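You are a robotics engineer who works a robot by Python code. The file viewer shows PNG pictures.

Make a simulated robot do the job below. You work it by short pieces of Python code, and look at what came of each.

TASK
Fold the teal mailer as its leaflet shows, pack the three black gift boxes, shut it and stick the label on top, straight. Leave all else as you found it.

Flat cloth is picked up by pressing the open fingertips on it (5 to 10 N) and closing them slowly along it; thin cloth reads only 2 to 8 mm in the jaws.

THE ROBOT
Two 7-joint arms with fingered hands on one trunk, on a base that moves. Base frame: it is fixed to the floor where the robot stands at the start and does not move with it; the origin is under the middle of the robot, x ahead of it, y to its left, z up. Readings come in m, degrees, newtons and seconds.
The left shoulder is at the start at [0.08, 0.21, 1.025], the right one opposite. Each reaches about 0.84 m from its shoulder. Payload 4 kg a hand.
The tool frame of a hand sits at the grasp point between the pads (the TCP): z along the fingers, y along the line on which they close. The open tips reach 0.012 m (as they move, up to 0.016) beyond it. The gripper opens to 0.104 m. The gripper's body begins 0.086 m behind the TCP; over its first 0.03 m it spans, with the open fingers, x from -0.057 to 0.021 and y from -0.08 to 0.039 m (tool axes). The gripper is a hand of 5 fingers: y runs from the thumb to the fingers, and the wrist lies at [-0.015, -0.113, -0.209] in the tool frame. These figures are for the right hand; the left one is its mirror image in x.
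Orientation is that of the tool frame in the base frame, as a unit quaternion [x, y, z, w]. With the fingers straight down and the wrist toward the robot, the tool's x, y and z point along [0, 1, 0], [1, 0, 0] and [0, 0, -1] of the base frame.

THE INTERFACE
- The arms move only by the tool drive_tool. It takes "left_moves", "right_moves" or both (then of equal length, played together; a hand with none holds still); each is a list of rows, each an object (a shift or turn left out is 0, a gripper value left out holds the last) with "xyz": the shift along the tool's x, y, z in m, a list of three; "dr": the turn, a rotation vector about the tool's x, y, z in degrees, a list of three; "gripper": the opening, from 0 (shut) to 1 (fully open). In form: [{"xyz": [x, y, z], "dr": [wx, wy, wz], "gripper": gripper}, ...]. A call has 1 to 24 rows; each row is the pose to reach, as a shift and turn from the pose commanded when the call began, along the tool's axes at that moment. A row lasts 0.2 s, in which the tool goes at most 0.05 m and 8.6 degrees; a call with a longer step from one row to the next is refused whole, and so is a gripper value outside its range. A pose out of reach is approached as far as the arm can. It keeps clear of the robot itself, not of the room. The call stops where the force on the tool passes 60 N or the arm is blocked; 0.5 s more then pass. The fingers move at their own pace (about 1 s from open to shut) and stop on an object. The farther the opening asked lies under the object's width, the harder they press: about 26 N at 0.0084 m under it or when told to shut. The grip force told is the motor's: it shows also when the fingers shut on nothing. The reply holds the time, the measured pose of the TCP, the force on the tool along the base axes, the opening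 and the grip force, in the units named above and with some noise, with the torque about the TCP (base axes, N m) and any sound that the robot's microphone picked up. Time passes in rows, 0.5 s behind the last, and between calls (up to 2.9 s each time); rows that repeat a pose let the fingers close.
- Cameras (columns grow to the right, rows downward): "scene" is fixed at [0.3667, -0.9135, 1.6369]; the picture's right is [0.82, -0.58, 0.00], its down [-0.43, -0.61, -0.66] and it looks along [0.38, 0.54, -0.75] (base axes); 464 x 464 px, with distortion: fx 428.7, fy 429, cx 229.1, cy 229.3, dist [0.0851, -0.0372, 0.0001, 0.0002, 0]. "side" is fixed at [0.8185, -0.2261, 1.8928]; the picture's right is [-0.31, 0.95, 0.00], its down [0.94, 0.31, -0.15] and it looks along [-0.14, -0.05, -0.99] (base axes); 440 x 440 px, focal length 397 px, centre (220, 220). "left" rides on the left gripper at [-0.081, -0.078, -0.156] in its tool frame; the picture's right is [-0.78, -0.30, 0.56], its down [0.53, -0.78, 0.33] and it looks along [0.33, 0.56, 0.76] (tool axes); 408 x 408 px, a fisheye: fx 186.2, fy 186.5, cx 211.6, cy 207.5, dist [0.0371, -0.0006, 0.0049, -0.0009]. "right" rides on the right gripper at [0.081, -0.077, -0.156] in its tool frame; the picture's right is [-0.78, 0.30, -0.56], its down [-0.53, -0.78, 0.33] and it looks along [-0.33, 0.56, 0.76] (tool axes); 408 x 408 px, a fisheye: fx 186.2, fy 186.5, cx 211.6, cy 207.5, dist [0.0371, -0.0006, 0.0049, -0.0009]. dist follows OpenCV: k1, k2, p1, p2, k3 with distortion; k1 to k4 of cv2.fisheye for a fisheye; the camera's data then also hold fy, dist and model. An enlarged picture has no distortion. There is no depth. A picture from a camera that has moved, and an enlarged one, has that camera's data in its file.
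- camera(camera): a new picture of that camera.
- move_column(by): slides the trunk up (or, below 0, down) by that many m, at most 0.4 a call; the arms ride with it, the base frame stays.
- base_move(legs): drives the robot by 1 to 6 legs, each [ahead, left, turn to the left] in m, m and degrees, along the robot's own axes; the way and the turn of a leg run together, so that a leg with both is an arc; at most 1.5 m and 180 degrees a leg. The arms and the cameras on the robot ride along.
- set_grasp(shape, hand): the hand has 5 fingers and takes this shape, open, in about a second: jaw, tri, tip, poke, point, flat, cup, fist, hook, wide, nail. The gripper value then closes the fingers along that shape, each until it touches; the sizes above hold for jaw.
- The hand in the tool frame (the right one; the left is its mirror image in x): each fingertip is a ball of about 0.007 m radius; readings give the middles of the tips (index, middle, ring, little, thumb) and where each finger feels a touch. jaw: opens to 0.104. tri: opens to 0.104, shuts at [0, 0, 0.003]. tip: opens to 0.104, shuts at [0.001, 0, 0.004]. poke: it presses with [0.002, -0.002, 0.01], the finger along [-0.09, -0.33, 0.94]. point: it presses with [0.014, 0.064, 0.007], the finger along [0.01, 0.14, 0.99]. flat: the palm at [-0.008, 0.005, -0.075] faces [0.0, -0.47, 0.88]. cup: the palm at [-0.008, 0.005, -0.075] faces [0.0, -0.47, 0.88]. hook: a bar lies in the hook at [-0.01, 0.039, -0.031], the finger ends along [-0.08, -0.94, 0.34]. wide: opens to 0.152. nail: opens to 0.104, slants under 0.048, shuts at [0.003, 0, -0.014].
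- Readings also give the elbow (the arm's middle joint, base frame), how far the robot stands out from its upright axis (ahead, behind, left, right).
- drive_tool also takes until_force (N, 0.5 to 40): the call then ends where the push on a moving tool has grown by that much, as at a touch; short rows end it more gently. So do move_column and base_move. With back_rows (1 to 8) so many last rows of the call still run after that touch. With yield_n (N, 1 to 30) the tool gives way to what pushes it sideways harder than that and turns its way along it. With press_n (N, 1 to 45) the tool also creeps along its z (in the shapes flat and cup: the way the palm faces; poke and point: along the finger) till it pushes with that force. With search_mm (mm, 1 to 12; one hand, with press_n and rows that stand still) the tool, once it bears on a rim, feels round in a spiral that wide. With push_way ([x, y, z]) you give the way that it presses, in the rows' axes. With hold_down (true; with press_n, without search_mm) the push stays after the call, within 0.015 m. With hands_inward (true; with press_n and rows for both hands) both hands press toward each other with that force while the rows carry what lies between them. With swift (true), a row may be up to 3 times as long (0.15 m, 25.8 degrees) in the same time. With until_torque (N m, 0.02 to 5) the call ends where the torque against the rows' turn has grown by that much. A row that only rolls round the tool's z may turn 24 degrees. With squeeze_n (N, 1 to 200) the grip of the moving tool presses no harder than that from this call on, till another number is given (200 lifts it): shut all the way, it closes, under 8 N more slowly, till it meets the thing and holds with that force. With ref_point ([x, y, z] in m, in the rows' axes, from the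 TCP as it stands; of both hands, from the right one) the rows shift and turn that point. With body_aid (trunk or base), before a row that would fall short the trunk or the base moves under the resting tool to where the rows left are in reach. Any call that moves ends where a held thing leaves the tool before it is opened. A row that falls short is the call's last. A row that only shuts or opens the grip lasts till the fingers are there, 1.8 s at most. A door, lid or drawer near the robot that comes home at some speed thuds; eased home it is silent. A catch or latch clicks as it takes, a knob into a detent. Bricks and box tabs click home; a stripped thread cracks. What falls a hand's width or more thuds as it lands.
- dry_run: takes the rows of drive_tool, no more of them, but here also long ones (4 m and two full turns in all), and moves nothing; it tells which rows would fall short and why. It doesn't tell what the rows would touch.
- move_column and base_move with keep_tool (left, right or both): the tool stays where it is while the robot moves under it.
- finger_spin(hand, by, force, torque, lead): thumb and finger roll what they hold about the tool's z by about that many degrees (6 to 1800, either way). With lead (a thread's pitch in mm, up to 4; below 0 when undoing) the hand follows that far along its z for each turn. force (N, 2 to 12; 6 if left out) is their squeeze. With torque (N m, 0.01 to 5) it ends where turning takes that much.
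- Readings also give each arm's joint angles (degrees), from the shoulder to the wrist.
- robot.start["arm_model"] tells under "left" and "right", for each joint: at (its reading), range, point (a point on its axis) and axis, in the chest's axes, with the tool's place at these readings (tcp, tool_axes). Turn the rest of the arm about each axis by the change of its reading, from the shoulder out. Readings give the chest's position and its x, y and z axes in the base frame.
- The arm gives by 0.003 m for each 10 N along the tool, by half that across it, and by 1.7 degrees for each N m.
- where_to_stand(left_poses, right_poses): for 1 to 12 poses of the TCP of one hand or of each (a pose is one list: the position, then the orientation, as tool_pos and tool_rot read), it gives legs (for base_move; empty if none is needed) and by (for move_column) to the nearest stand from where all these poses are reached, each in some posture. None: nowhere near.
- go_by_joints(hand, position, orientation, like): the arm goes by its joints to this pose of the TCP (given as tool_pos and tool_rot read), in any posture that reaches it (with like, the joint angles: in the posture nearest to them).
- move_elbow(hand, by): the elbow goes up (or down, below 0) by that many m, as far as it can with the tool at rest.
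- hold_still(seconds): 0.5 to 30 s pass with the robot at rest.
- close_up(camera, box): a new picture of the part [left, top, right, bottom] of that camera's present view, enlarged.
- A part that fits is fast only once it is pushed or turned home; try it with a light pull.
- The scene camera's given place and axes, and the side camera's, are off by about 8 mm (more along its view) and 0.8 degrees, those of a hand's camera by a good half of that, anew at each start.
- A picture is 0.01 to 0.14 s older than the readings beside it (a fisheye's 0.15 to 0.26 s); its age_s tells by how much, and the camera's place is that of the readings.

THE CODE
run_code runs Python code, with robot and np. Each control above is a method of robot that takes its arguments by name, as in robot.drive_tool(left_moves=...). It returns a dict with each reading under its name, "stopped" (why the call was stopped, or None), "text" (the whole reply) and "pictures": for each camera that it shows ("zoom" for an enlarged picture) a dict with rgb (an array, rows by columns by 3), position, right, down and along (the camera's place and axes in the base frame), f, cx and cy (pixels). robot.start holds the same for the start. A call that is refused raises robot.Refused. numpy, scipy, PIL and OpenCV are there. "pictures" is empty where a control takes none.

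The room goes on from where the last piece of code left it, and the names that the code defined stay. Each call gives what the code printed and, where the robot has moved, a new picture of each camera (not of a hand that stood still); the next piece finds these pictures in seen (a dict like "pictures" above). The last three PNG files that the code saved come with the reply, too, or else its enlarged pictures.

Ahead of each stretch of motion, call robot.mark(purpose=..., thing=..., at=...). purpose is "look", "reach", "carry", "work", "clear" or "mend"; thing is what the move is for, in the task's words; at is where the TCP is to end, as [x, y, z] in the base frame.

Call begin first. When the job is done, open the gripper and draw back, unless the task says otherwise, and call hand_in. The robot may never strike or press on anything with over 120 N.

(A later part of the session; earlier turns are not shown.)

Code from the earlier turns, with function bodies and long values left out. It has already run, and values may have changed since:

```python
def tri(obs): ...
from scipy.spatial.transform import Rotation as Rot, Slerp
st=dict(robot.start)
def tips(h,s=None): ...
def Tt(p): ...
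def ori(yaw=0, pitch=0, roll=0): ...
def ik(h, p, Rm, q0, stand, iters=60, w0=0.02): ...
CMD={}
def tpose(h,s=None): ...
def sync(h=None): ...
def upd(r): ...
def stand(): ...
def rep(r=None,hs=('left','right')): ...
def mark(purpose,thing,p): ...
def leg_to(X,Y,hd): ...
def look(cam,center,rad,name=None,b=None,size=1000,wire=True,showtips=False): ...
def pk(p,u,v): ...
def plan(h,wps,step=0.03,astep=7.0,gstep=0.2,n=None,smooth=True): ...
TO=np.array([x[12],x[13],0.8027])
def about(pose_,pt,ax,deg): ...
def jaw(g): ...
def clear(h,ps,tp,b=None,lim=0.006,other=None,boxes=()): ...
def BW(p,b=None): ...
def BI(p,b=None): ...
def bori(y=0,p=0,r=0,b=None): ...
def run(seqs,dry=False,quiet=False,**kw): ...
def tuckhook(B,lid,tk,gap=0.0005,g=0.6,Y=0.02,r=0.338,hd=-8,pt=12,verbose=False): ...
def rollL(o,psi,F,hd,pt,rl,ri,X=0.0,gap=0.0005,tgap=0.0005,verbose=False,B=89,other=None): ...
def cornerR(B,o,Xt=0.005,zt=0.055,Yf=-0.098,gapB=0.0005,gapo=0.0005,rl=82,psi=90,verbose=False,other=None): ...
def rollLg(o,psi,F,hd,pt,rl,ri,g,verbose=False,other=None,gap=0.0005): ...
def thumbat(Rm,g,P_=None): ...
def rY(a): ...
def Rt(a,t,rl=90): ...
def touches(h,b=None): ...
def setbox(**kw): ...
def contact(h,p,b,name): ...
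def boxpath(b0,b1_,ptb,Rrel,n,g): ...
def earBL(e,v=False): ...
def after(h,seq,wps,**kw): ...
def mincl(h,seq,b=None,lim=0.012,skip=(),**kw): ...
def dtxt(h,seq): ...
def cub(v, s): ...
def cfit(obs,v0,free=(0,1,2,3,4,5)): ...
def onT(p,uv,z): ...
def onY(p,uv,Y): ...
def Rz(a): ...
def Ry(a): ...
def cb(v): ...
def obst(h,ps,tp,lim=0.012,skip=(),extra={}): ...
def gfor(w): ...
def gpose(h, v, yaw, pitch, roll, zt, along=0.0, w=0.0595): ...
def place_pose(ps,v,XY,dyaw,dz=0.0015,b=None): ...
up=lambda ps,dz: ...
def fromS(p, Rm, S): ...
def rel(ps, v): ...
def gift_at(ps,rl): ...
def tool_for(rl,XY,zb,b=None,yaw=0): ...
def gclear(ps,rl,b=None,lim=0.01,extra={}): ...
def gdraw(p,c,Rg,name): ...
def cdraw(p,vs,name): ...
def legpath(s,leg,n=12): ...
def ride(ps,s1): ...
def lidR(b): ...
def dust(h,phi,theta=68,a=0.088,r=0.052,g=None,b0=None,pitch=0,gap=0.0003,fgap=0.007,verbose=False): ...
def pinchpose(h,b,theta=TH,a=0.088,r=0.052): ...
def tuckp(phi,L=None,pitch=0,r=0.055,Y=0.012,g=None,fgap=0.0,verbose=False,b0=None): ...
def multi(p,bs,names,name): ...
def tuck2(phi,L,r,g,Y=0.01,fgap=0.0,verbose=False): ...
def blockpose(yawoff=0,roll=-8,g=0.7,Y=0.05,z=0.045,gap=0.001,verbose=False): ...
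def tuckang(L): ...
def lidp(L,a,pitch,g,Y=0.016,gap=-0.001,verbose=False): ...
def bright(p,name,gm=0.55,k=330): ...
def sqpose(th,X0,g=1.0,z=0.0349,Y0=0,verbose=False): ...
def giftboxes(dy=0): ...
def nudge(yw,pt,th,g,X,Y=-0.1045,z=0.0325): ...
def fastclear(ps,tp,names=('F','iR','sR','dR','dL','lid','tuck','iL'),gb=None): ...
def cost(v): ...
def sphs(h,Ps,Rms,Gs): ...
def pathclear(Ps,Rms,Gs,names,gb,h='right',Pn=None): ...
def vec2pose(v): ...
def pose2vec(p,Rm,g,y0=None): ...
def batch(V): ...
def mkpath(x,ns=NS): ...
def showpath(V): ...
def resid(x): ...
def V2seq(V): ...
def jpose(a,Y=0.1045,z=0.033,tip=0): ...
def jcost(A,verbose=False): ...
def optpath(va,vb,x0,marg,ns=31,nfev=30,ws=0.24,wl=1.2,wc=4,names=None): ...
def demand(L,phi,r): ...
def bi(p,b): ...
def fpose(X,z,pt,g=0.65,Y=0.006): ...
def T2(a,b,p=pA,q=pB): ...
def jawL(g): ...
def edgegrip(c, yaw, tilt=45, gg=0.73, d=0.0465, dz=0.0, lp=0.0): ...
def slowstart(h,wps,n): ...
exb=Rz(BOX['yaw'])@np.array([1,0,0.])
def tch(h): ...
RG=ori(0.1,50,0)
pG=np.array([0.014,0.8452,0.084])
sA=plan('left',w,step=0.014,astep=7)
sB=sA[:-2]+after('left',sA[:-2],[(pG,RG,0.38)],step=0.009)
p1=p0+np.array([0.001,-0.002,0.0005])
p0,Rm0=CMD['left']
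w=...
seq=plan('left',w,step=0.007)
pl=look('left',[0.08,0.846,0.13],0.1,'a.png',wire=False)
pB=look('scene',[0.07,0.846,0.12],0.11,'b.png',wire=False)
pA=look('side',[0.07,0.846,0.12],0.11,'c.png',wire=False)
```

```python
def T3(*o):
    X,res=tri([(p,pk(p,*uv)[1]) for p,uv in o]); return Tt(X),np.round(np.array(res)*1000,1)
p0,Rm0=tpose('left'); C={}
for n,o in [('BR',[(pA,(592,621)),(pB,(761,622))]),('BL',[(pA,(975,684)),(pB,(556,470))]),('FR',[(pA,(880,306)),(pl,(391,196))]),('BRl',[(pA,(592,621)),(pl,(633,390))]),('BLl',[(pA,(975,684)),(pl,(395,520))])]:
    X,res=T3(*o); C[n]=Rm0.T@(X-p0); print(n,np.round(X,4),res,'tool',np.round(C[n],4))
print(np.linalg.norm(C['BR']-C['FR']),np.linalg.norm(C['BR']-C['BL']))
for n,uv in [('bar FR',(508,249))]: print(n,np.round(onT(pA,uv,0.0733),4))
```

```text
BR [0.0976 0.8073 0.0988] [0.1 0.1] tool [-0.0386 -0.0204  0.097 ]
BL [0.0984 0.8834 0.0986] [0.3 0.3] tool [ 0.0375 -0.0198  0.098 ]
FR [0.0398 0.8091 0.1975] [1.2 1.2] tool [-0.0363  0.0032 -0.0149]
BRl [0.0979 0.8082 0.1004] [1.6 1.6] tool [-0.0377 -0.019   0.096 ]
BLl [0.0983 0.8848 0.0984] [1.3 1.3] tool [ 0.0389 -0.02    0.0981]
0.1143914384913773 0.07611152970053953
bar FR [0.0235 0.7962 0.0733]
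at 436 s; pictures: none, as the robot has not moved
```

```python
from scipy.optimize import minimize
LL=0.097; NSG=12
def elast(pitch,h=None,gw=1.2,delta=5):
    # clamp at tool (y=.001,z=.003); angles below the horizontal; returns the nodes relative to the TCP
    a0=np.radians(90-pitch+delta); ds=LL/NSG; pr=np.radians(pitch); o=np.array([0.001*np.cos(pr)+0.003*np.sin(pr),0.001*np.sin(pr)-0.003*np.cos(pr)])
    def nodes(a): return o+np.vstack([[0,0],np.cumsum(np.c_[np.cos(a),-np.sin(a)]*ds,0)])
    def E(a):
        n=nodes(a); k=np.diff(np.r_[a0,a]); k[0]*=np.sqrt(2); e=0.5*(k**2).sum()*NSG+gw*n[1:,1].mean()/LL
        if h is not None: e+=2e7*(np.maximum(0,-h-n[:,1])**2).sum()
        return e
    s=minimize(E,np.full(NSG,a0 if h is None else min(a0,np.arcsin(min(1,h/LL))*0.9)),method='BFGS'); return nodes(s.x)
n=elast(42.2); pr=np.radians(42.2); print('free 42: tool y,z',n[-1]@[np.cos(pr),np.sin(pr)],n[-1]@[np.sin(pr),-np.cos(pr)])
print('on dispenser',elast(50,0.0103)[-1],'(measured 0.0976)')
print('free 55',elast(55)[-1])
for h,pt in [(0.07,55),(0.06,56),(0.05,57),(0.04,57),(0.03,55),(0.022,53),(0.017,51)]:
    n=elast(pt,h); print(h,pt,np.round(n[-1],4),'on lid from',round(float(n[np.argmax(n[:,1]<-h+0.0005),0]),3))
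pC=look('scene',[0.29,0.36,0.06],0.07,'a.png',wire=False)
for Y in (0.09,0.02,-0.05):
    S=(-0.57,Y,2.2,1.232); q=st['left_joint angles']; q2=st['right_joint angles']; o=[]
    for ps in [(BW([-0.012,-0.02,0.165]),bori(0,55,0)),(BW([-0.0385,-0.02,0.0945]),bori(0,51,0)),(BW([-0.09,-0.02,0.10]),bori(0,51,0))]:
        q,err,el,mg=ik('left',ps[0],ps[1],q,S); o.append((np.round(q).astype(int).tolist(),round(float(err),3),np.round(el,2).tolist()))
    q2,err,el,mg=ik('right',BW([0.04,-0.03,0.087]),bori(60,10,0),q2,S); print(Y,o,'R',np.round(q2).astype(int),round(err,3),np.round(el,2))
```

```text
free 42: tool y,z -0.015972159052767772 0.09844971804424424
on dispenser [ 0.0978 -0.0103] (measured 0.0976)
free 55 [ 0.0696 -0.0713]
0.07 55 [ 0.071 -0.07 ] on lid from 0.071
0.06 56 [ 0.0799 -0.06  ] on lid from 0.08
0.05 57 [ 0.0864 -0.05  ] on lid from 0.086
0.04 57 [ 0.091 -0.04 ] on lid from 0.091
0.03 55 [ 0.0938 -0.03  ] on lid from 0.094
0.022 53 [ 0.0952 -0.022 ] on lid from 0.063
0.017 51 [ 0.0962 -0.017 ] on lid from 0.048
0.09 [([-4, 18, -66, 88, -74, -82, 84], 0.0, [-0.41, 0.32, 0.14]), ([-10, 12, -60, 81, -78, -81, 93], 0.0, [-0.45, 0.31, 0.13]), ([-20, 8, -57, 84, -82, -87, 91], 0.0, [-0.47, 0.31, 0.13])] R [ 27  46 -58  72  72 -65 -49] 0.0 [-0.3  -0.22  0.21]
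0.02 [([71, -59, -60, 99, -34, 23, -17], 0.0, [-0.59, -0.01, 0.28]), ([64, -52, -56, 91, -14, 26, -29], 0.0, [-0.61, 0.02, 0.25]), ([50, -52, -53, 95, 4, 31, -42], 0.0, [-0.66, 0.05, 0.25])] R [ 17  49 -60  68  71 -58 -42] 0.0 [-0.27 -0.26  0.23]
-0.05 [([66, -47, -57, 106, -36, 13, -3], 0.0, [-0.6, -0.04, 0.23]), ([61, -46, -49, 99, -25, 19, -10], 0.0, [-0.61, -0.03, 0.23]), ([49, -51, -42, 104, -14, 24, -19], 0.0, [-0.66, -0.02, 0.25])] R [  5  54 -61  60  71 -52 -36] 0.0 [-0.25 -0.29  0.25]
at 436 s; pictures: a.png
```

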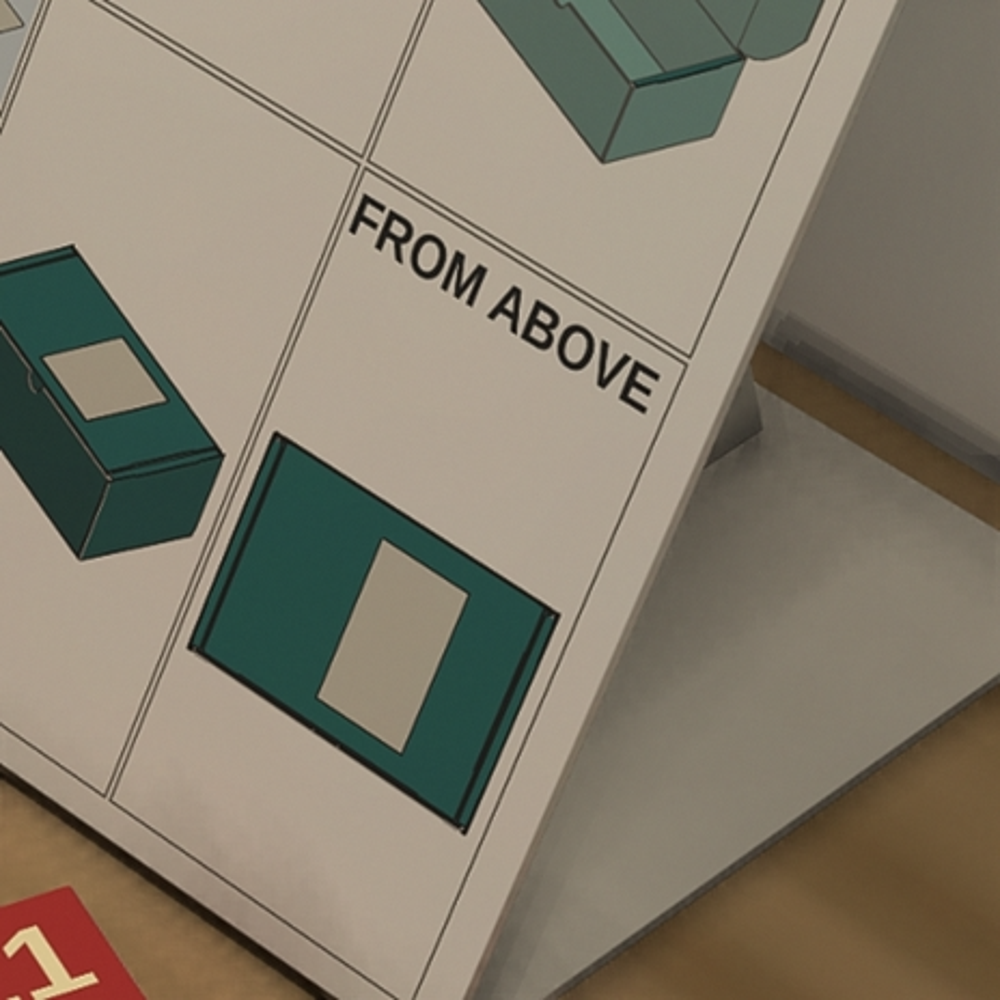

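```python
import cv2
Hh=cv2.getPerspectiveTransform(np.float32([(275,432),(560,615),(466,833),(188,648)]),np.float32([(0.0778,0.1235),(0.0778,-0.1235),(-0.0778,-0.1235),(-0.0778,0.1235)]))
cs=cv2.perspectiveTransform(np.float32([[(383,538),(468,595),(403,753),(317,698)]]),Hh)[0]; print(np.round(cs,4),cs.mean(0))
def ikpath(h,seq,q,S,w0=0.01):
    out=[]
    for x in seq:
        q,err,el,mg=ik(h,x[0],x[1],q,S,iters=25,w0=w0); out.append((np.round(q).astype(int).tolist(),round(float(err),3),np.round(el,2).tolist()))
    return out
p0,Rm0=CMD['left']
for Y in (0.09,0.0,-0.08):
    S=(-0.57,Y,2.2,1.232); a=ride((p0,Rm0),S); sv=CMD['left']; CMD['left']=a
    seq=plan('left',[(BW([-0.012,-0.02,0.165]),bori(0,55,0),0),(BW([-0.0385,-0.02,0.0945]),bori(0,51,0),0),(BW([-0.09,-0.02,0.10]),bori(0,51,0),0)]); CMD['left']=sv
    o=ikpath('left',seq,st['left_joint angles'],S); print(Y,o[-6],o[-3],o[-1])
```

```text
[[ 0.0573  0.018 ]
 [ 0.0561 -0.0562]
 [-0.0562 -0.0575]
 [-0.0573  0.0178]] [-0.     -0.0195]
0.09 ([-48, 10, -9, 89, -87, -69, 82], 0.0, [-0.48, 0.28, 0.13]) ([-50, 7, -12, 81, -87, -73, 92], 0.0, [-0.48, 0.29, 0.13]) ([-55, 5, -16, 84, -87, -83, 91], 0.0, [-0.49, 0.3, 0.13])
0.0 ([-31, -3, -12, 102, -86, -54, 80], 0.0, [-0.53, 0.24, 0.13]) ([-33, -7, -14, 94, -92, -59, 92], 0.0, [-0.54, 0.25, 0.13]) ([-37, -12, -20, 98, -93, -68, 92], 0.0, [-0.56, 0.27, 0.14])
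-0.08 ([-6, -12, -17, 109, -84, -33, 78], 0.0, [-0.58, 0.15, 0.14]) ([-10, -18, -16, 101, -100, -37, 97], 0.0, [-0.61, 0.15, 0.15]) ([-14, -26, -19, 106, -104, -45, 100], 0.0, [-0.64, 0.17, 0.17])
at 436 s; pictures: none, as the robot has not moved
```

```python
S1=stand(); leg=leg_to(-0.571,0.03,S1[2]); print(leg)
mark('carry','label to the mailer\'s lid',BW([-0.0385,-0.0195,0.0945]))
r=upd(robot.base_move(legs=[leg])); sync('left'); sync('right'); rep(r); S2=stand(); print(np.round(S2,4))
SHR=np.array([S2[0],S2[1],S2[3]-TO[2]])+Rz(S2[2])@np.array([0.078,-0.2079,0.0007])
pl=look('left',tpose('left')[0]+[0.03,0,-0.04],0.1,'a.png',wire=False)
```

```text
[-0.0168, -0.3603, 0.0]
t 438.5 stopped: None ['left_touch: [[-0.0073, 0.0011, 0.0029], [0.0108, 0.001, 0.0029], -, -, [0.0005, 0.0012, 0.0033]]']
   left [0.0412 0.4727 0.1848] [ 0.7 41.9  0.4] F [ 0.  -0.3  0.1] open 0.0 ff 11.6 q [25, 30, 18, 79, 52, -53, -59]
   right [-0.1987 -0.5509  0.1325] [-39.5  20.2  -0.2] F [-0.2 -0.4  0. ] open 0.0838 ff 0.1 q [88, 11, -26, 108, 23, -63, -18]
[-0.5638  0.0109  2.2952  1.232 ]
at 439 s; pictures: scene, right, left, side, a.png
```

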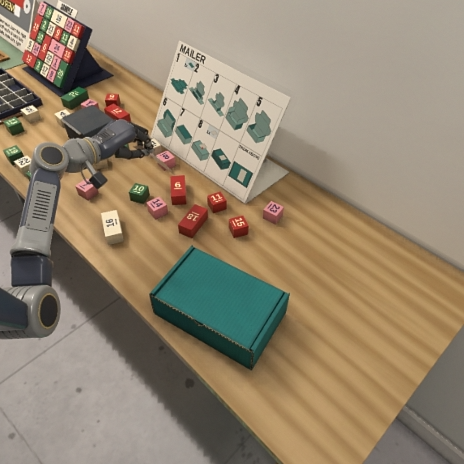

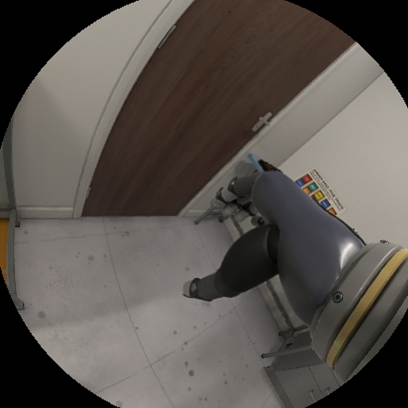

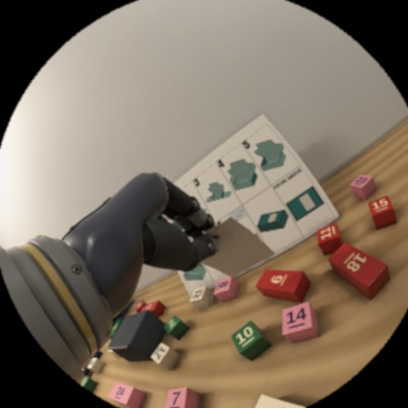

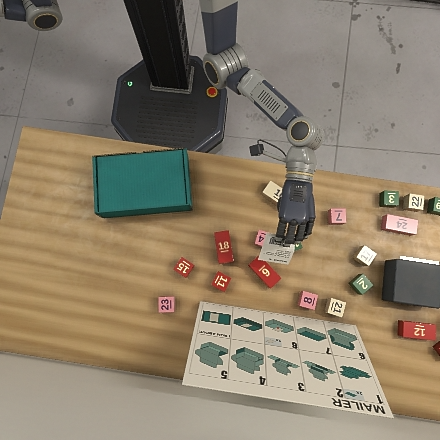

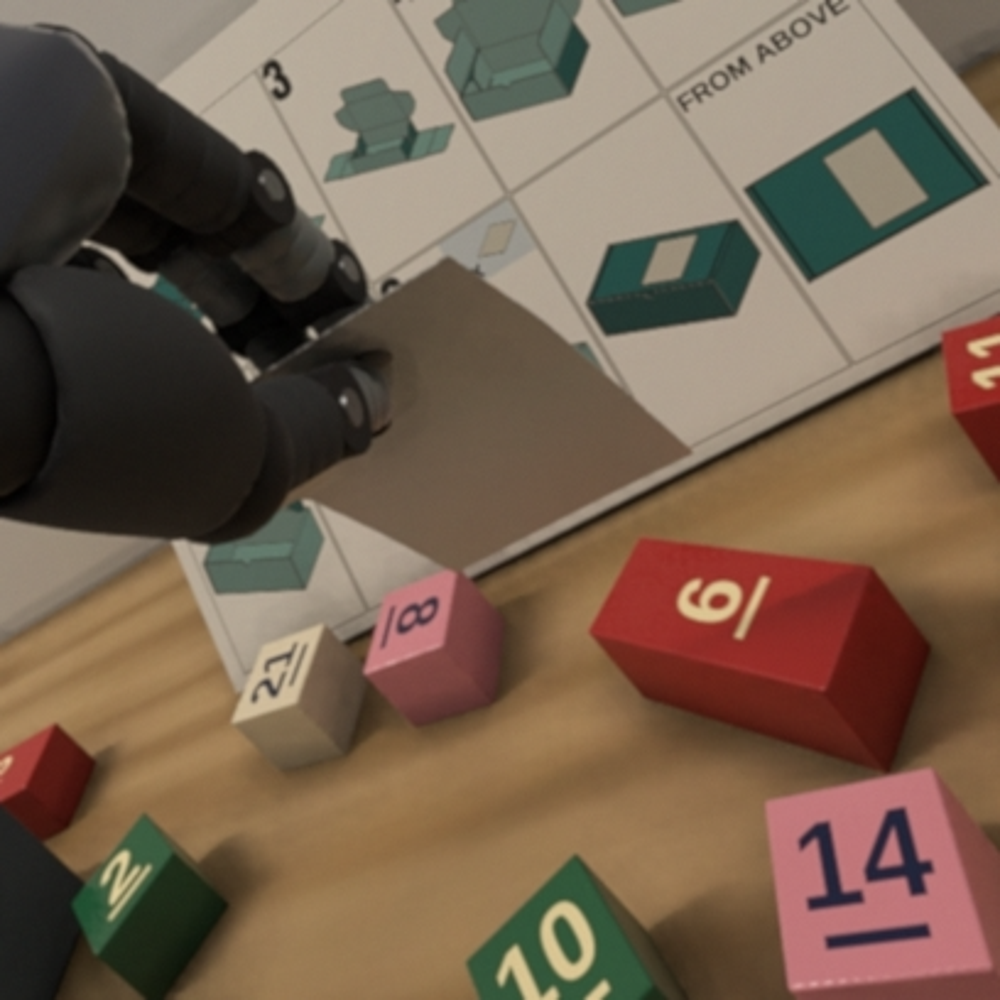

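```python
RL=bori(0.6,55,0); pH=BW([0.057-0.0665,-0.019,0.1685])
p0,Rm0=CMD['left']
w=[([-0.015,0.30,0.19],ori(6,48,0),0),(pH+[0,0.05,0.008],bori(-1,54,0),0),(pH,RL,0)]
sC=plan('left',w[:2],step=0.03); sC+=after('left',sC,w[2:],step=0.018)
arc=[(BW([0.057-dx,-0.019,0.079+h]),bori(0.6,pt,0),0) for h,pt,dx in [(0.074,55,0.0665),(0.06,56,0.0795),(0.05,57,0.086),(0.04,57,0.0907),(0.03,55,0.0936),(0.022,53,0.095),(0.016,51,0.096)]]
print(len(sC),dtxt('left',sC+arc))
for x in arc[-3:]: print(clear('left',x[:2],jaw(0),lim=0.012))
r=run({'left':sC+[sC[-1]]})
pl=look('left',BW([0.03,-0.02,0.1]),0.1,'a.png',wire=False)
pB=look('scene',BW([0.02,-0.02,0.1]),0.12,'b.png',wire=False)
pA=look('side',BW([0.02,-0.0,0.09]),0.14,'c.png',wire=False)
```

```text
15 every row is in reach
{}
{'thb2:lid': 9, 'thbT:lid': 8}
{'thb2:F': 8, 'thb2:lid': 3, 'thbT:lid': 2, 'thb2:tuck': 9}
t 442.2 stopped: None ['left_touch: [[-0.0048, 0.0009, 0.0036], [0.0109, 0.0013, 0.0028], -, -, [0.0012, -0.0005, 0.0031]]', "left joints allow a turn about the tool's z of: [30.0, -140.0]"]
   left [-0.0754  0.0852  0.1705] [14.  54.7 -0.1] F [ 0.6 -0.3 -0.1] open 0.0 ff 12.0 q [-8, -2, -38, 101, -88, -57, 80]
at 442 s; pictures: scene, left, side, a.png, b.png, c.png
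```

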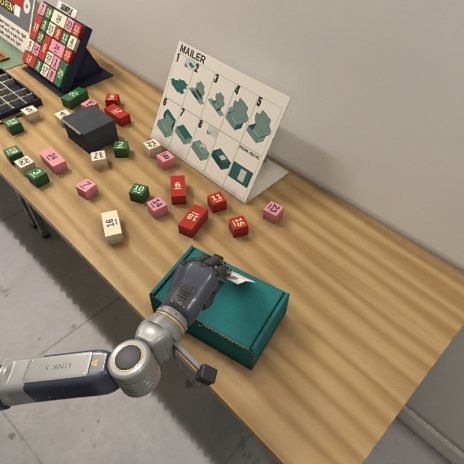

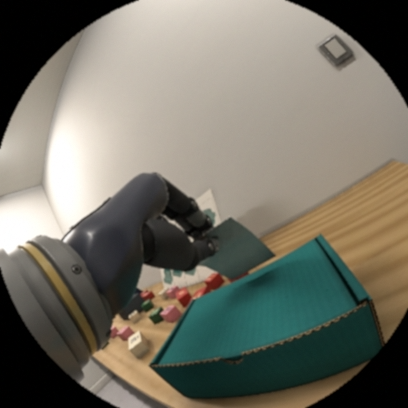

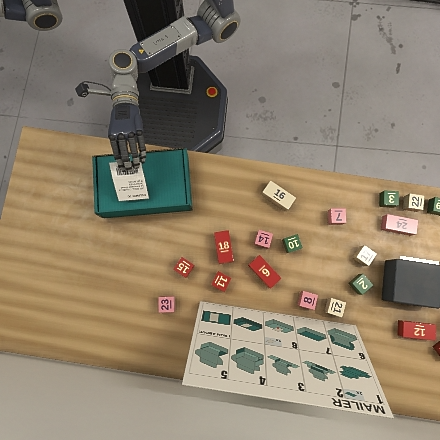

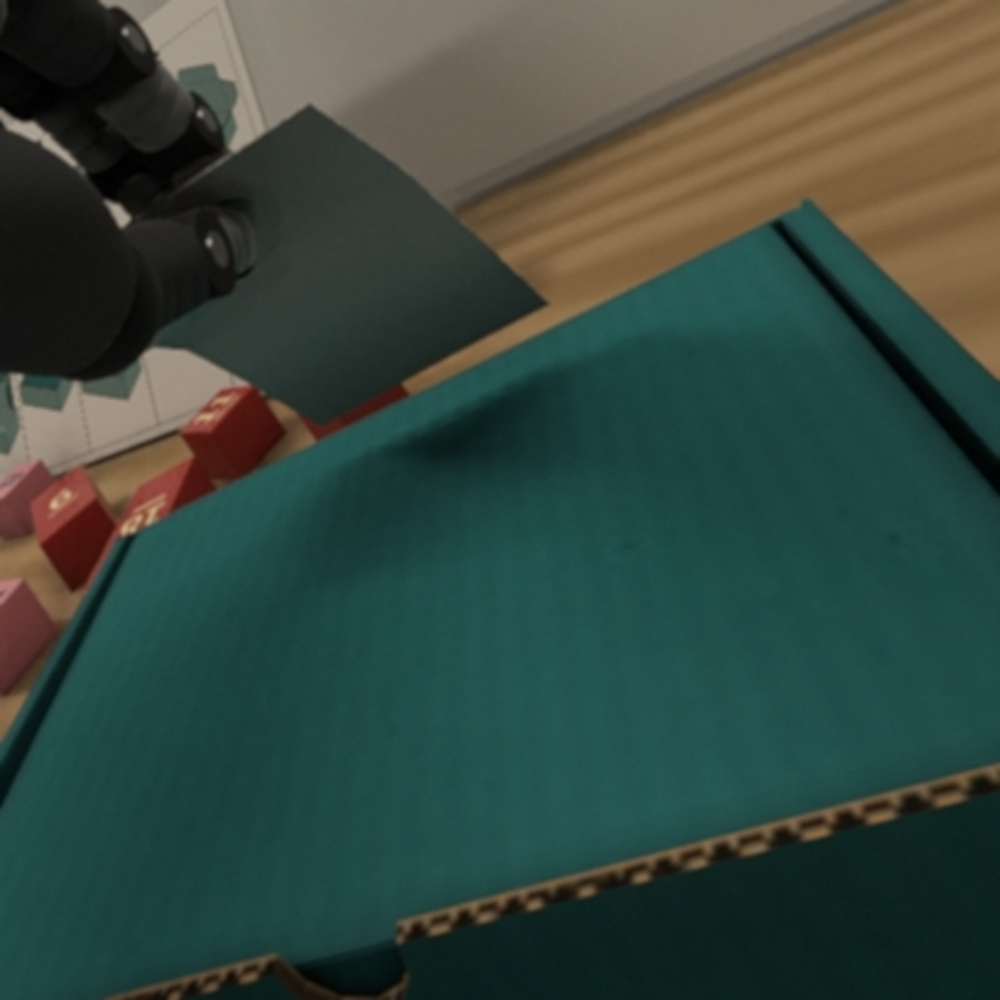

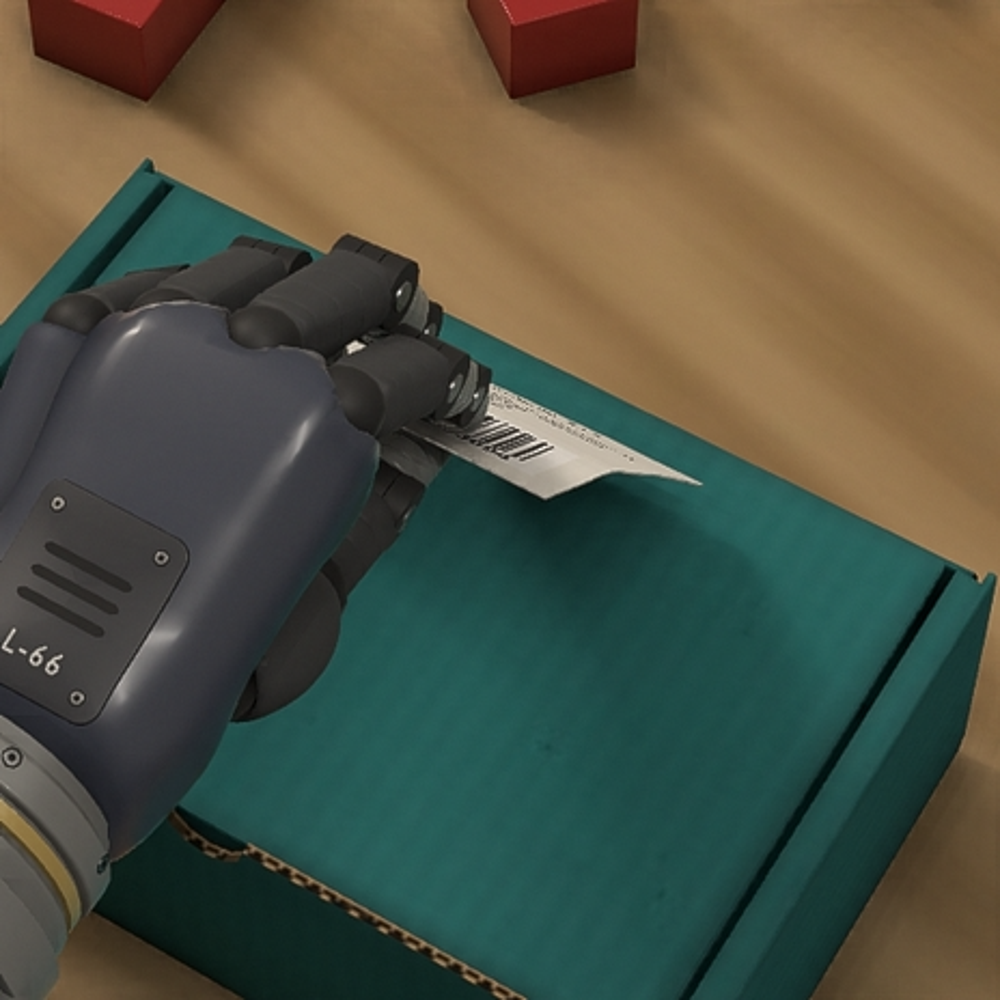

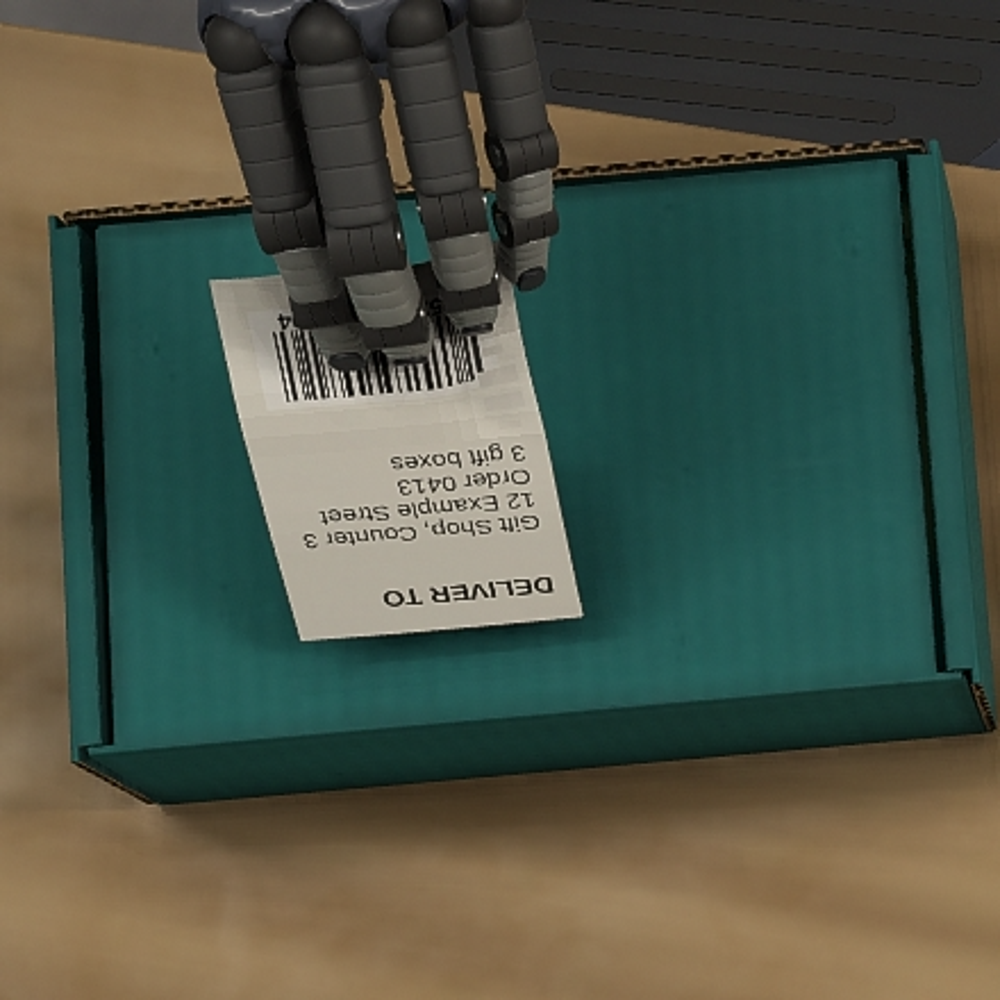

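```python
BR_,r1=T3((pA,(301,641)),(pB,(703,485))); FR_,r2=T3((pA,(210,279)),(pB,(545,498)))
BL_,r3=T3((pA,(583,617)),(pl,(321,424))); BR2,r4=T3((pA,(301,641)),(pl,(548,304)))
for n,X,rr in [('BR',BR_,r1),('FR',FR_,r2),('BL',BL_,r3),('BR2',BR2,r4)]: print(n,np.round(BI(X),4),rr)
a,b=BI(onT(pA,(301,641),BR_[2])),BI(onT(pA,(583,617),BR_[2])); print(np.round(a,4),np.round(b,4),'far edge yaw',np.degrees(np.arctan2(-(b[0]-a[0]),b[1]-a[1])))
a,b=BI(onT(pA,(112,745),0.0795)),BI(onT(pA,(937,672),0.0795)); print('hinge',np.round(a,4),np.round(b,4),np.degrees(np.arctan2(-(b[0]-a[0]),b[1]-a[1])))
a,b=BI(onT(pA,(96,227),0.0762)),BI(onT(pA,(897,159),0.0762)); print('lid front',np.round(a,4),np.round(b,4),np.degrees(np.arctan2(-(b[0]-a[0]),b[1]-a[1])))
print('TCP',np.round(BI(tpose('left')[0]),4),np.round(BI(CMD['left'][0]),4))
```

```text
BR [ 0.0535 -0.0564  0.0954] [0.4 0.4]
FR [-0.0216 -0.0545  0.181 ] [0.1 0.1]
BL [0.0528 0.0201 0.093 ] [1.1 1.1]
BR2 [ 0.0532 -0.0555  0.0948] [1.4 1.4]
[ 0.0537 -0.0567  0.0954] [0.0539 0.0195 0.0954] far edge yaw -0.13312419040168963
hinge [ 0.0744 -0.1133  0.0795] [0.0743 0.1127 0.0795] 0.03694426248253636
lid front [-0.074  -0.1122  0.0762] [-0.0739  0.1127  0.0762] -0.011072998523912142
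TCP [-0.0095 -0.0181  0.1705] [-0.0095 -0.0181  0.1705]
at 442 s; pictures: none, as the robot has not moved
```

```python
def lpose(h,pt,dx):
    Rm=bori(0.2,pt,0); Rm=Rot.from_rotvec(Rm[:,1]*np.radians(1.0)).as_matrix()@Rm
    return (BW([0.057-dx,-0.0207,0.079+h]),Rm,0)
arc=[lpose(*a) for a in [(0.075,55,0.0631),(0.068,55.5,0.071),(0.06,56,0.0785),(0.05,57,0.0857),(0.04,57,0.0905),(0.03,55,0.0936),(0.023,53,0.095),(0.0175,51,0.0959)]]
s6=plan('left',[(arc[0][0]+[0,0,0.005],arc[0][1],0),arc[0]],step=0.006); s6+=after('left',s6,arc[1:],step=0.006); print(len(s6),dtxt('left',s6))
mark('work','label onto the mailer\'s lid',arc[-1][0])
r=run({'left':s6+[s6[-1]]})
print(np.round(BI(tpose('left')[0]),4))
pl=look('left',BW([0.0,-0.02,0.085]),0.08,'a.png',wire=False)
pB=look('scene',BW([0.0,-0.02,0.085]),0.12,'b.png',wire=False)
pA=look('side',BW([0.02,-0.0,0.09]),0.14,'c.png',wire=False)
```

```text
15 every row is in reach
t 445.6 stopped: None ['left_touch: [[-0.0047, 0.0012, 0.003], [0.0109, -0.0005, 0.0046], [0.0247, -0.0031, 0.0002], -, [0.0014, -0.0001, 0.0015]]', "left joints allow a turn about the tool's z of: [40.0, -110.0]"]
   left [-0.1042  0.0736  0.0955] [15.2 51.4  0.7] F [ 0.5 -0.3  2. ] open 0.0 ff 12.4 q [-10, -6, -39, 92, -93, -61, 92]
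[-0.0402 -0.0224  0.0955]
at 446 s; pictures: scene, left, side, a.png, b.png, c.png
```

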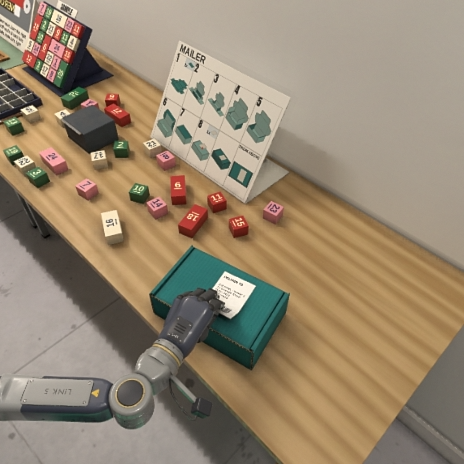

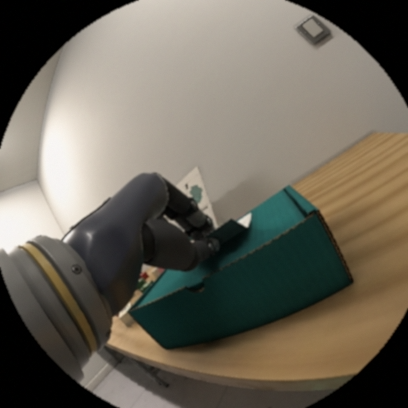

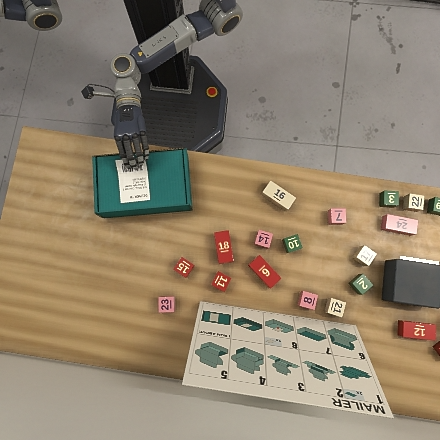

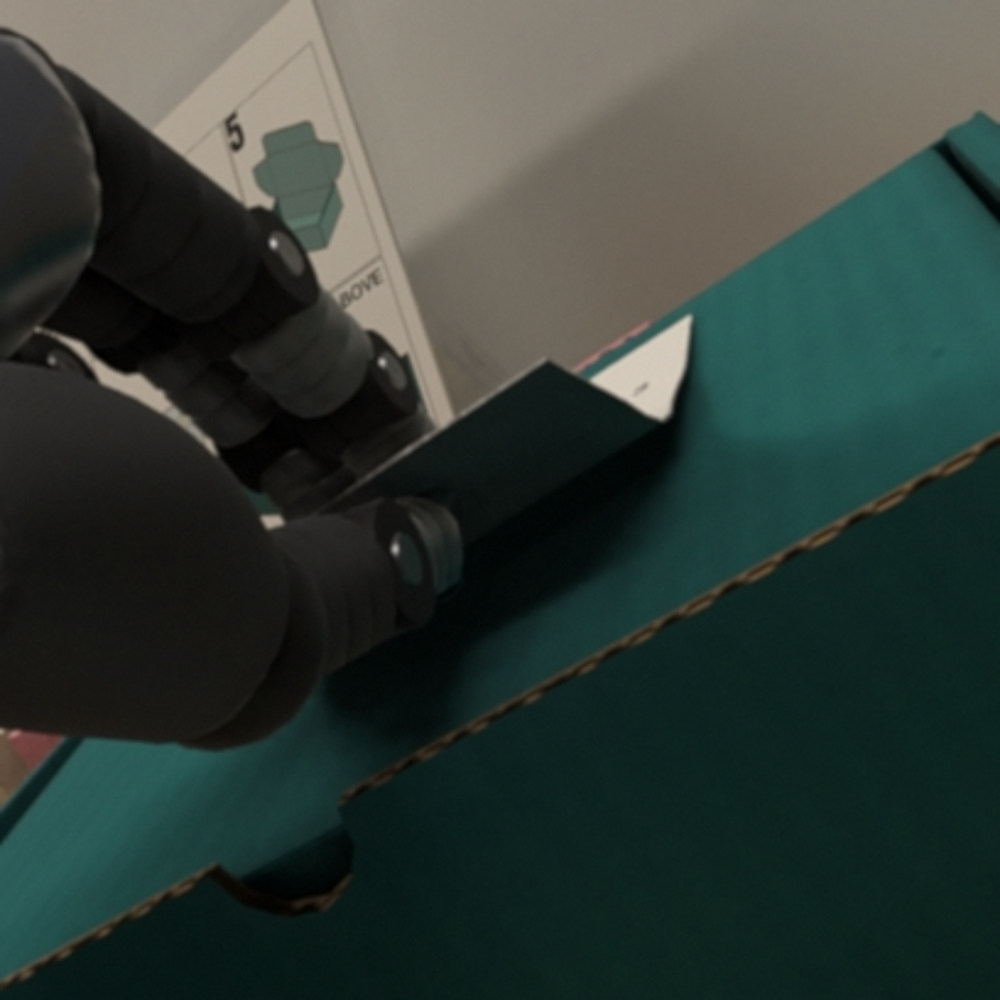

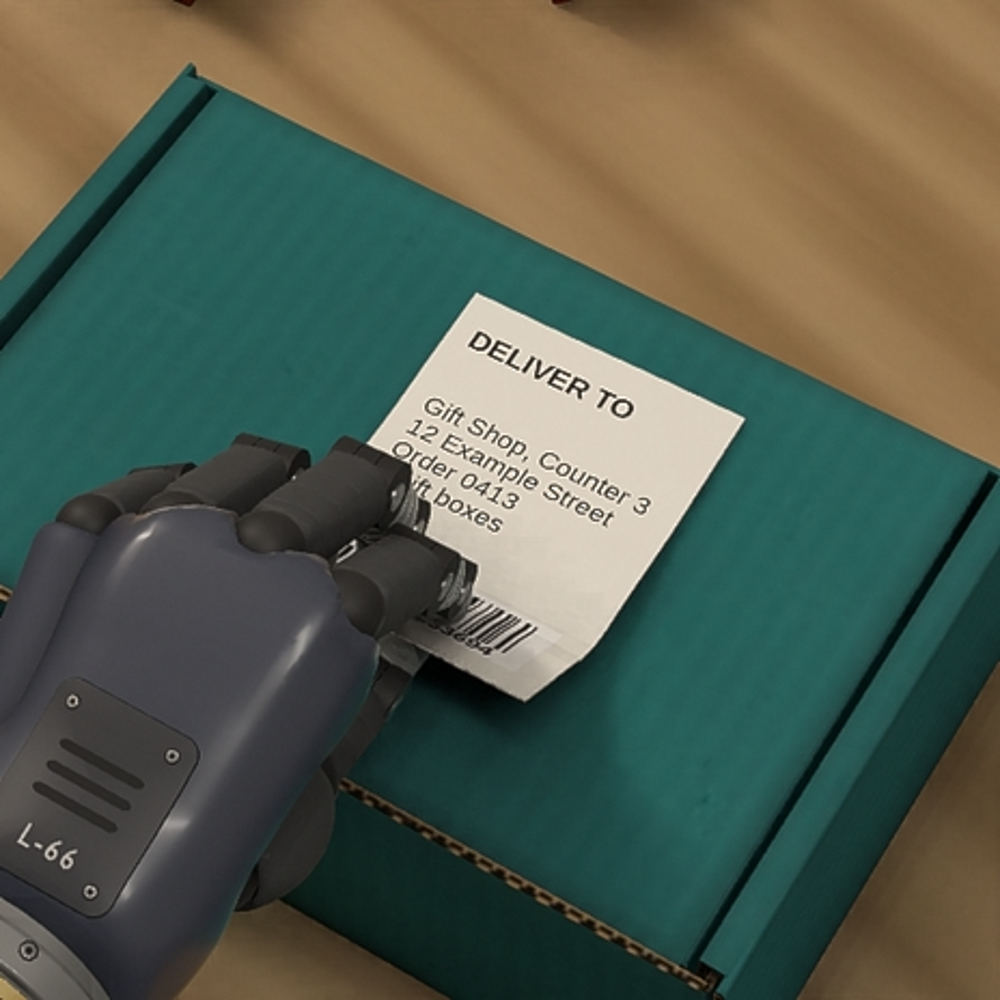

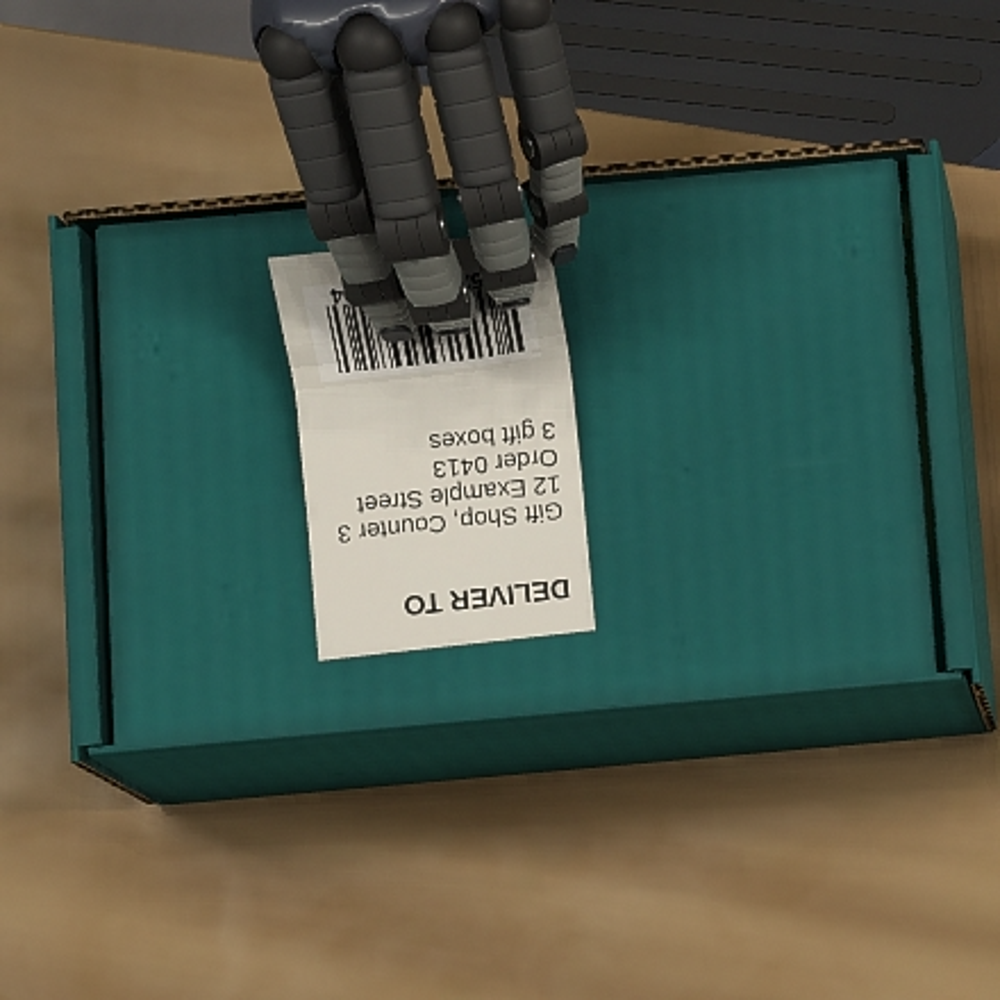

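```python
BR_,r1=T3((pA,(319,661)),(pB,(745,419))); BL_,r2=T3((pA,(596,630)),(pB,(477,293))); FR_,r3=T3((pA,(268,257)),(pB,(526,701))); KR,r4=T3((pA,(297,388)),(pB,(583,660)))
for n,X,rr in [('BR',BR_,r1),('BL',BL_,r2),('FR',FR_,r3),('kink',KR,r4)]: print(n,np.round(BI(X),4),rr)
a,b=BI(BR_),BI(BL_); print('far edge yaw',np.degrees(np.arctan2(-(b[0]-a[0]),b[1]-a[1])))
b=BI(FR_); print('side yaw',np.degrees(np.arctan2(a[1]-b[1],0.114)))
print(st['last']['text'])
```

```text
BR [ 0.056  -0.0556  0.0796] [0.3 0.3]
BL [0.0541 0.0203 0.0791] [0.1 0.1]
FR [-0.0514 -0.0579  0.105 ] [0.1 0.1]
kink [-0.022  -0.0569  0.0797] [1.1 1.1]
far edge yaw 1.421679737445426
side yaw 1.1682243382409618
time: 445.6
left_tool_pos: [0.6072, -0.5307, 0.8982]
left_tool_rot: [0.486, 0.759, 0.369, 0.228]
left_force: [0.5, -0.2, 2.0]
left_ft_torque: [0.03, -0.04, -0.01]
left_opening: 0.0
left_finger_force: 12.4
left_shape: jaw
left_fingertips: [[-0.0049, 0.0062, 0.0034], [0.0111, 0.006, 0.0037], [0.0278, 0.002, -0.0017], [0.0417, 0.0031, -0.0119], [-0.0005, -0.0045, 0.0023]]
left_touch: [[-0.0047, 0.0012, 0.003], [0.0109, -0.0005, 0.0046], [0.0247, -0.0031, 0.0002], -, [0.0014, -0.0001, 0.0015]]
left_joint angles: [-9.9, -6.1, -39.0, 92.1, -93.4, -61.3, 91.5]
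left_elbow: [0.1453, -0.4381, 0.933]
right_tool_pos: [0.6217, -1.1622, 0.9351]
right_tool_rot: [0.851, 0.496, 0.087, 0.152]
right_force: [-0.8, 0.6, 0.7]
right_ft_torque: [0.01, 0.02, -0.01]
right_opening: 0.0838
right_finger_force: 0.0
right_shape: jaw
right_fingertips: [[0.0059, 0.0477, 0.0036], [-0.0115, 0.0498, 0.0042], [-0.0275, 0.0495, -0.0002], [-0.0425, 0.0465, -0.0146], [-0.0004, -0.0496, 0.003]]
right_joint angles: [88.2, 10.9, -25.6, 108.3, 22.5, -63.2, -18.2]
right_elbow: [0.2867, -0.8981, 0.9332]
left joints allow a turn about the tool's z of: [40.0, -110.0]
trunk travel left (down, up): [-0.606, 0.234]
robot x, y, heading: [0.1651, -0.6716, 12.3]
stands out: [0.485, 0.27, 0.293, 0.649]
chest position: [0.1611, -0.6722, 1.2309]
chest axes: [[0.9761, 0.2173, -0.0011], [-0.2173, 0.9761, 0.0011], [0.0013, -0.0008, 1.0]]
at 446 s; pictures: none, as the robot has not moved
```

```python
def rpose(X,Y,z,yaw=65,pt=-3,rl=0,g=0.12):
    Rm=bori(yaw,pt,rl); tp=jaw(g); return (BW([X,Y,z])-Rm@((tp[0]+tp[1])/2),Rm,g)
for yaw,pt,rl in [(65,-3,0),(65,-6,8),(80,-6,8),(50,-6,8)]:
    ps=rpose(0.035,-0.019,0.0865,yaw,pt,rl); print(yaw,pt,rl,np.round([BI(ps[0]+ps[1]@t) for t in jaw(0.12)],4).tolist(),clear('right',ps[:2],jaw(0.12),lim=0.0,other=('left',tpose('left'),jaw(0))),np.round(ik('right',ps[0],ps[1],[27,46,-58,72,72,-65,-49],S2)[0]))
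```

```text
65 -3 0 [[0.0273, -0.0154, 0.0866], [0.0427, -0.0226, 0.0864], [0.0578, -0.0283, 0.0904], [0.0723, -0.0328, 0.1031], [0.0212, -0.0428, 0.089]] {'OTHER thb2/idx2': 34} [ 10.  57. -63.  65.  68. -68. -35.]
65 -6 8 [[0.0274, -0.0154, 0.0877], [0.0426, -0.0226, 0.0853], [0.0582, -0.0283, 0.0869], [0.0744, -0.0328, 0.0973], [0.0217, -0.0429, 0.0907]] {'midT:lid': -1, 'OTHER thb2/idx2': 38} [  6.  61. -61.  54.  75. -73. -38.]
80 -6 8 [[0.0267, -0.0175, 0.0877], [0.0433, -0.0205, 0.0853], [0.0598, -0.0219, 0.0869], [0.0766, -0.0221, 0.0973], [0.0284, -0.0455, 0.0907]] {'midT:lid': -1} [  0.  65. -61.  43.  83. -79. -57.]
50 -6 8 [[0.0286, -0.0136, 0.0877], [0.0414, -0.0244, 0.0853], [0.055, -0.0339, 0.0869], [0.0695, -0.0425, 0.0973], [0.016, -0.0386, 0.0907]] {'midT:lid': -1, 'OTHER thb2/idx2': 30} [  9.  57. -62.  64.  65. -69. -18.]
at 446 s; pictures: none, as the robot has not moved
```

```python
RP=dict(yaw=60,pt=-5,rl=4)
pr0=rpose(0.033,-0.018,0.10,**RP)
w=[([-0.10,-0.30,0.155],ori(5,12,0),0.5),(pr0[0]+np.array([0,-0.07,0.035]),bori(45,0,2),0.15),pr0]
sR_=plan('right',w[:2],step=0.042); sR_+=after('right',sR_,w[2:],step=0.022); sR_+=[sR_[-1]]
sync('left'); pl0=CMD['left']; pl1=about(pl0,BW([0.0,-0.019,0.08]),(0,0,1),-1.2); pl1=(pl1[0]+exb*0.0008,pl1[1])
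sL_=plan('left',[(pl1[0],pl1[1],0)],n=4)
for x in sR_[8:]: print(clear('right',x[:2],jaw(x[2]),lim=0.012,other=('left',pl0,jaw(0))),obst('right',x[:2],jaw(x[2]),0.03),end=' ')
ok=run({'left':list(sL_),'right':list(sR_)},dry=True)
if ok:
    mark('reach','label on the lid, to press it',pr0[0])
    r=run({'left':sL_,'right':sR_})
    pA=look('side',BW([0.02,-0.0,0.09]),0.14,'a.png',wire=False)
    pw=look('right',BW([0.0,-0.02,0.085]),0.09,'b.png',wire=False)
```

```text
{} {} {} {} {} {} {} {} {} {} {} {} {} {} {} {} {} {} {'OTHER thb2/idx2': 37} {} {'OTHER thb2/idx2': 33} {} {'OTHER thb2/idx2': 33} {} 20 rows; dry: ['every row is in reach']
t 450.5 stopped: None ['left_touch: [[-0.0065, 0.0012, 0.0041], [0.0102, -0.0002, 0.004], [0.0259, -0.0039, -0.0013], -, [0.0001, 0.0, 0.0017]]', "left joints allow a turn about the tool's z of: [30.0, -120.0]", "right joints allow a turn about the tool's z of: [150.0, -50.0]"]
   left [-0.102   0.075   0.0947] [13.9 51.3  0.8] F [-0.4 -1.2  1.5] open 0.0 ff 12.6 q [-10, -7, -38, 93, -94, -59, 92]
   right [-0.0398  0.0834  0.1032] [73.8 -5.   4.1] F [0.1 0.6 0. ] open 0.0145 ff 0.0 q [6, 55, -52, 64, 61, -76, -30]
at 451 s; pictures: scene, right, side, a.png, b.png
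```

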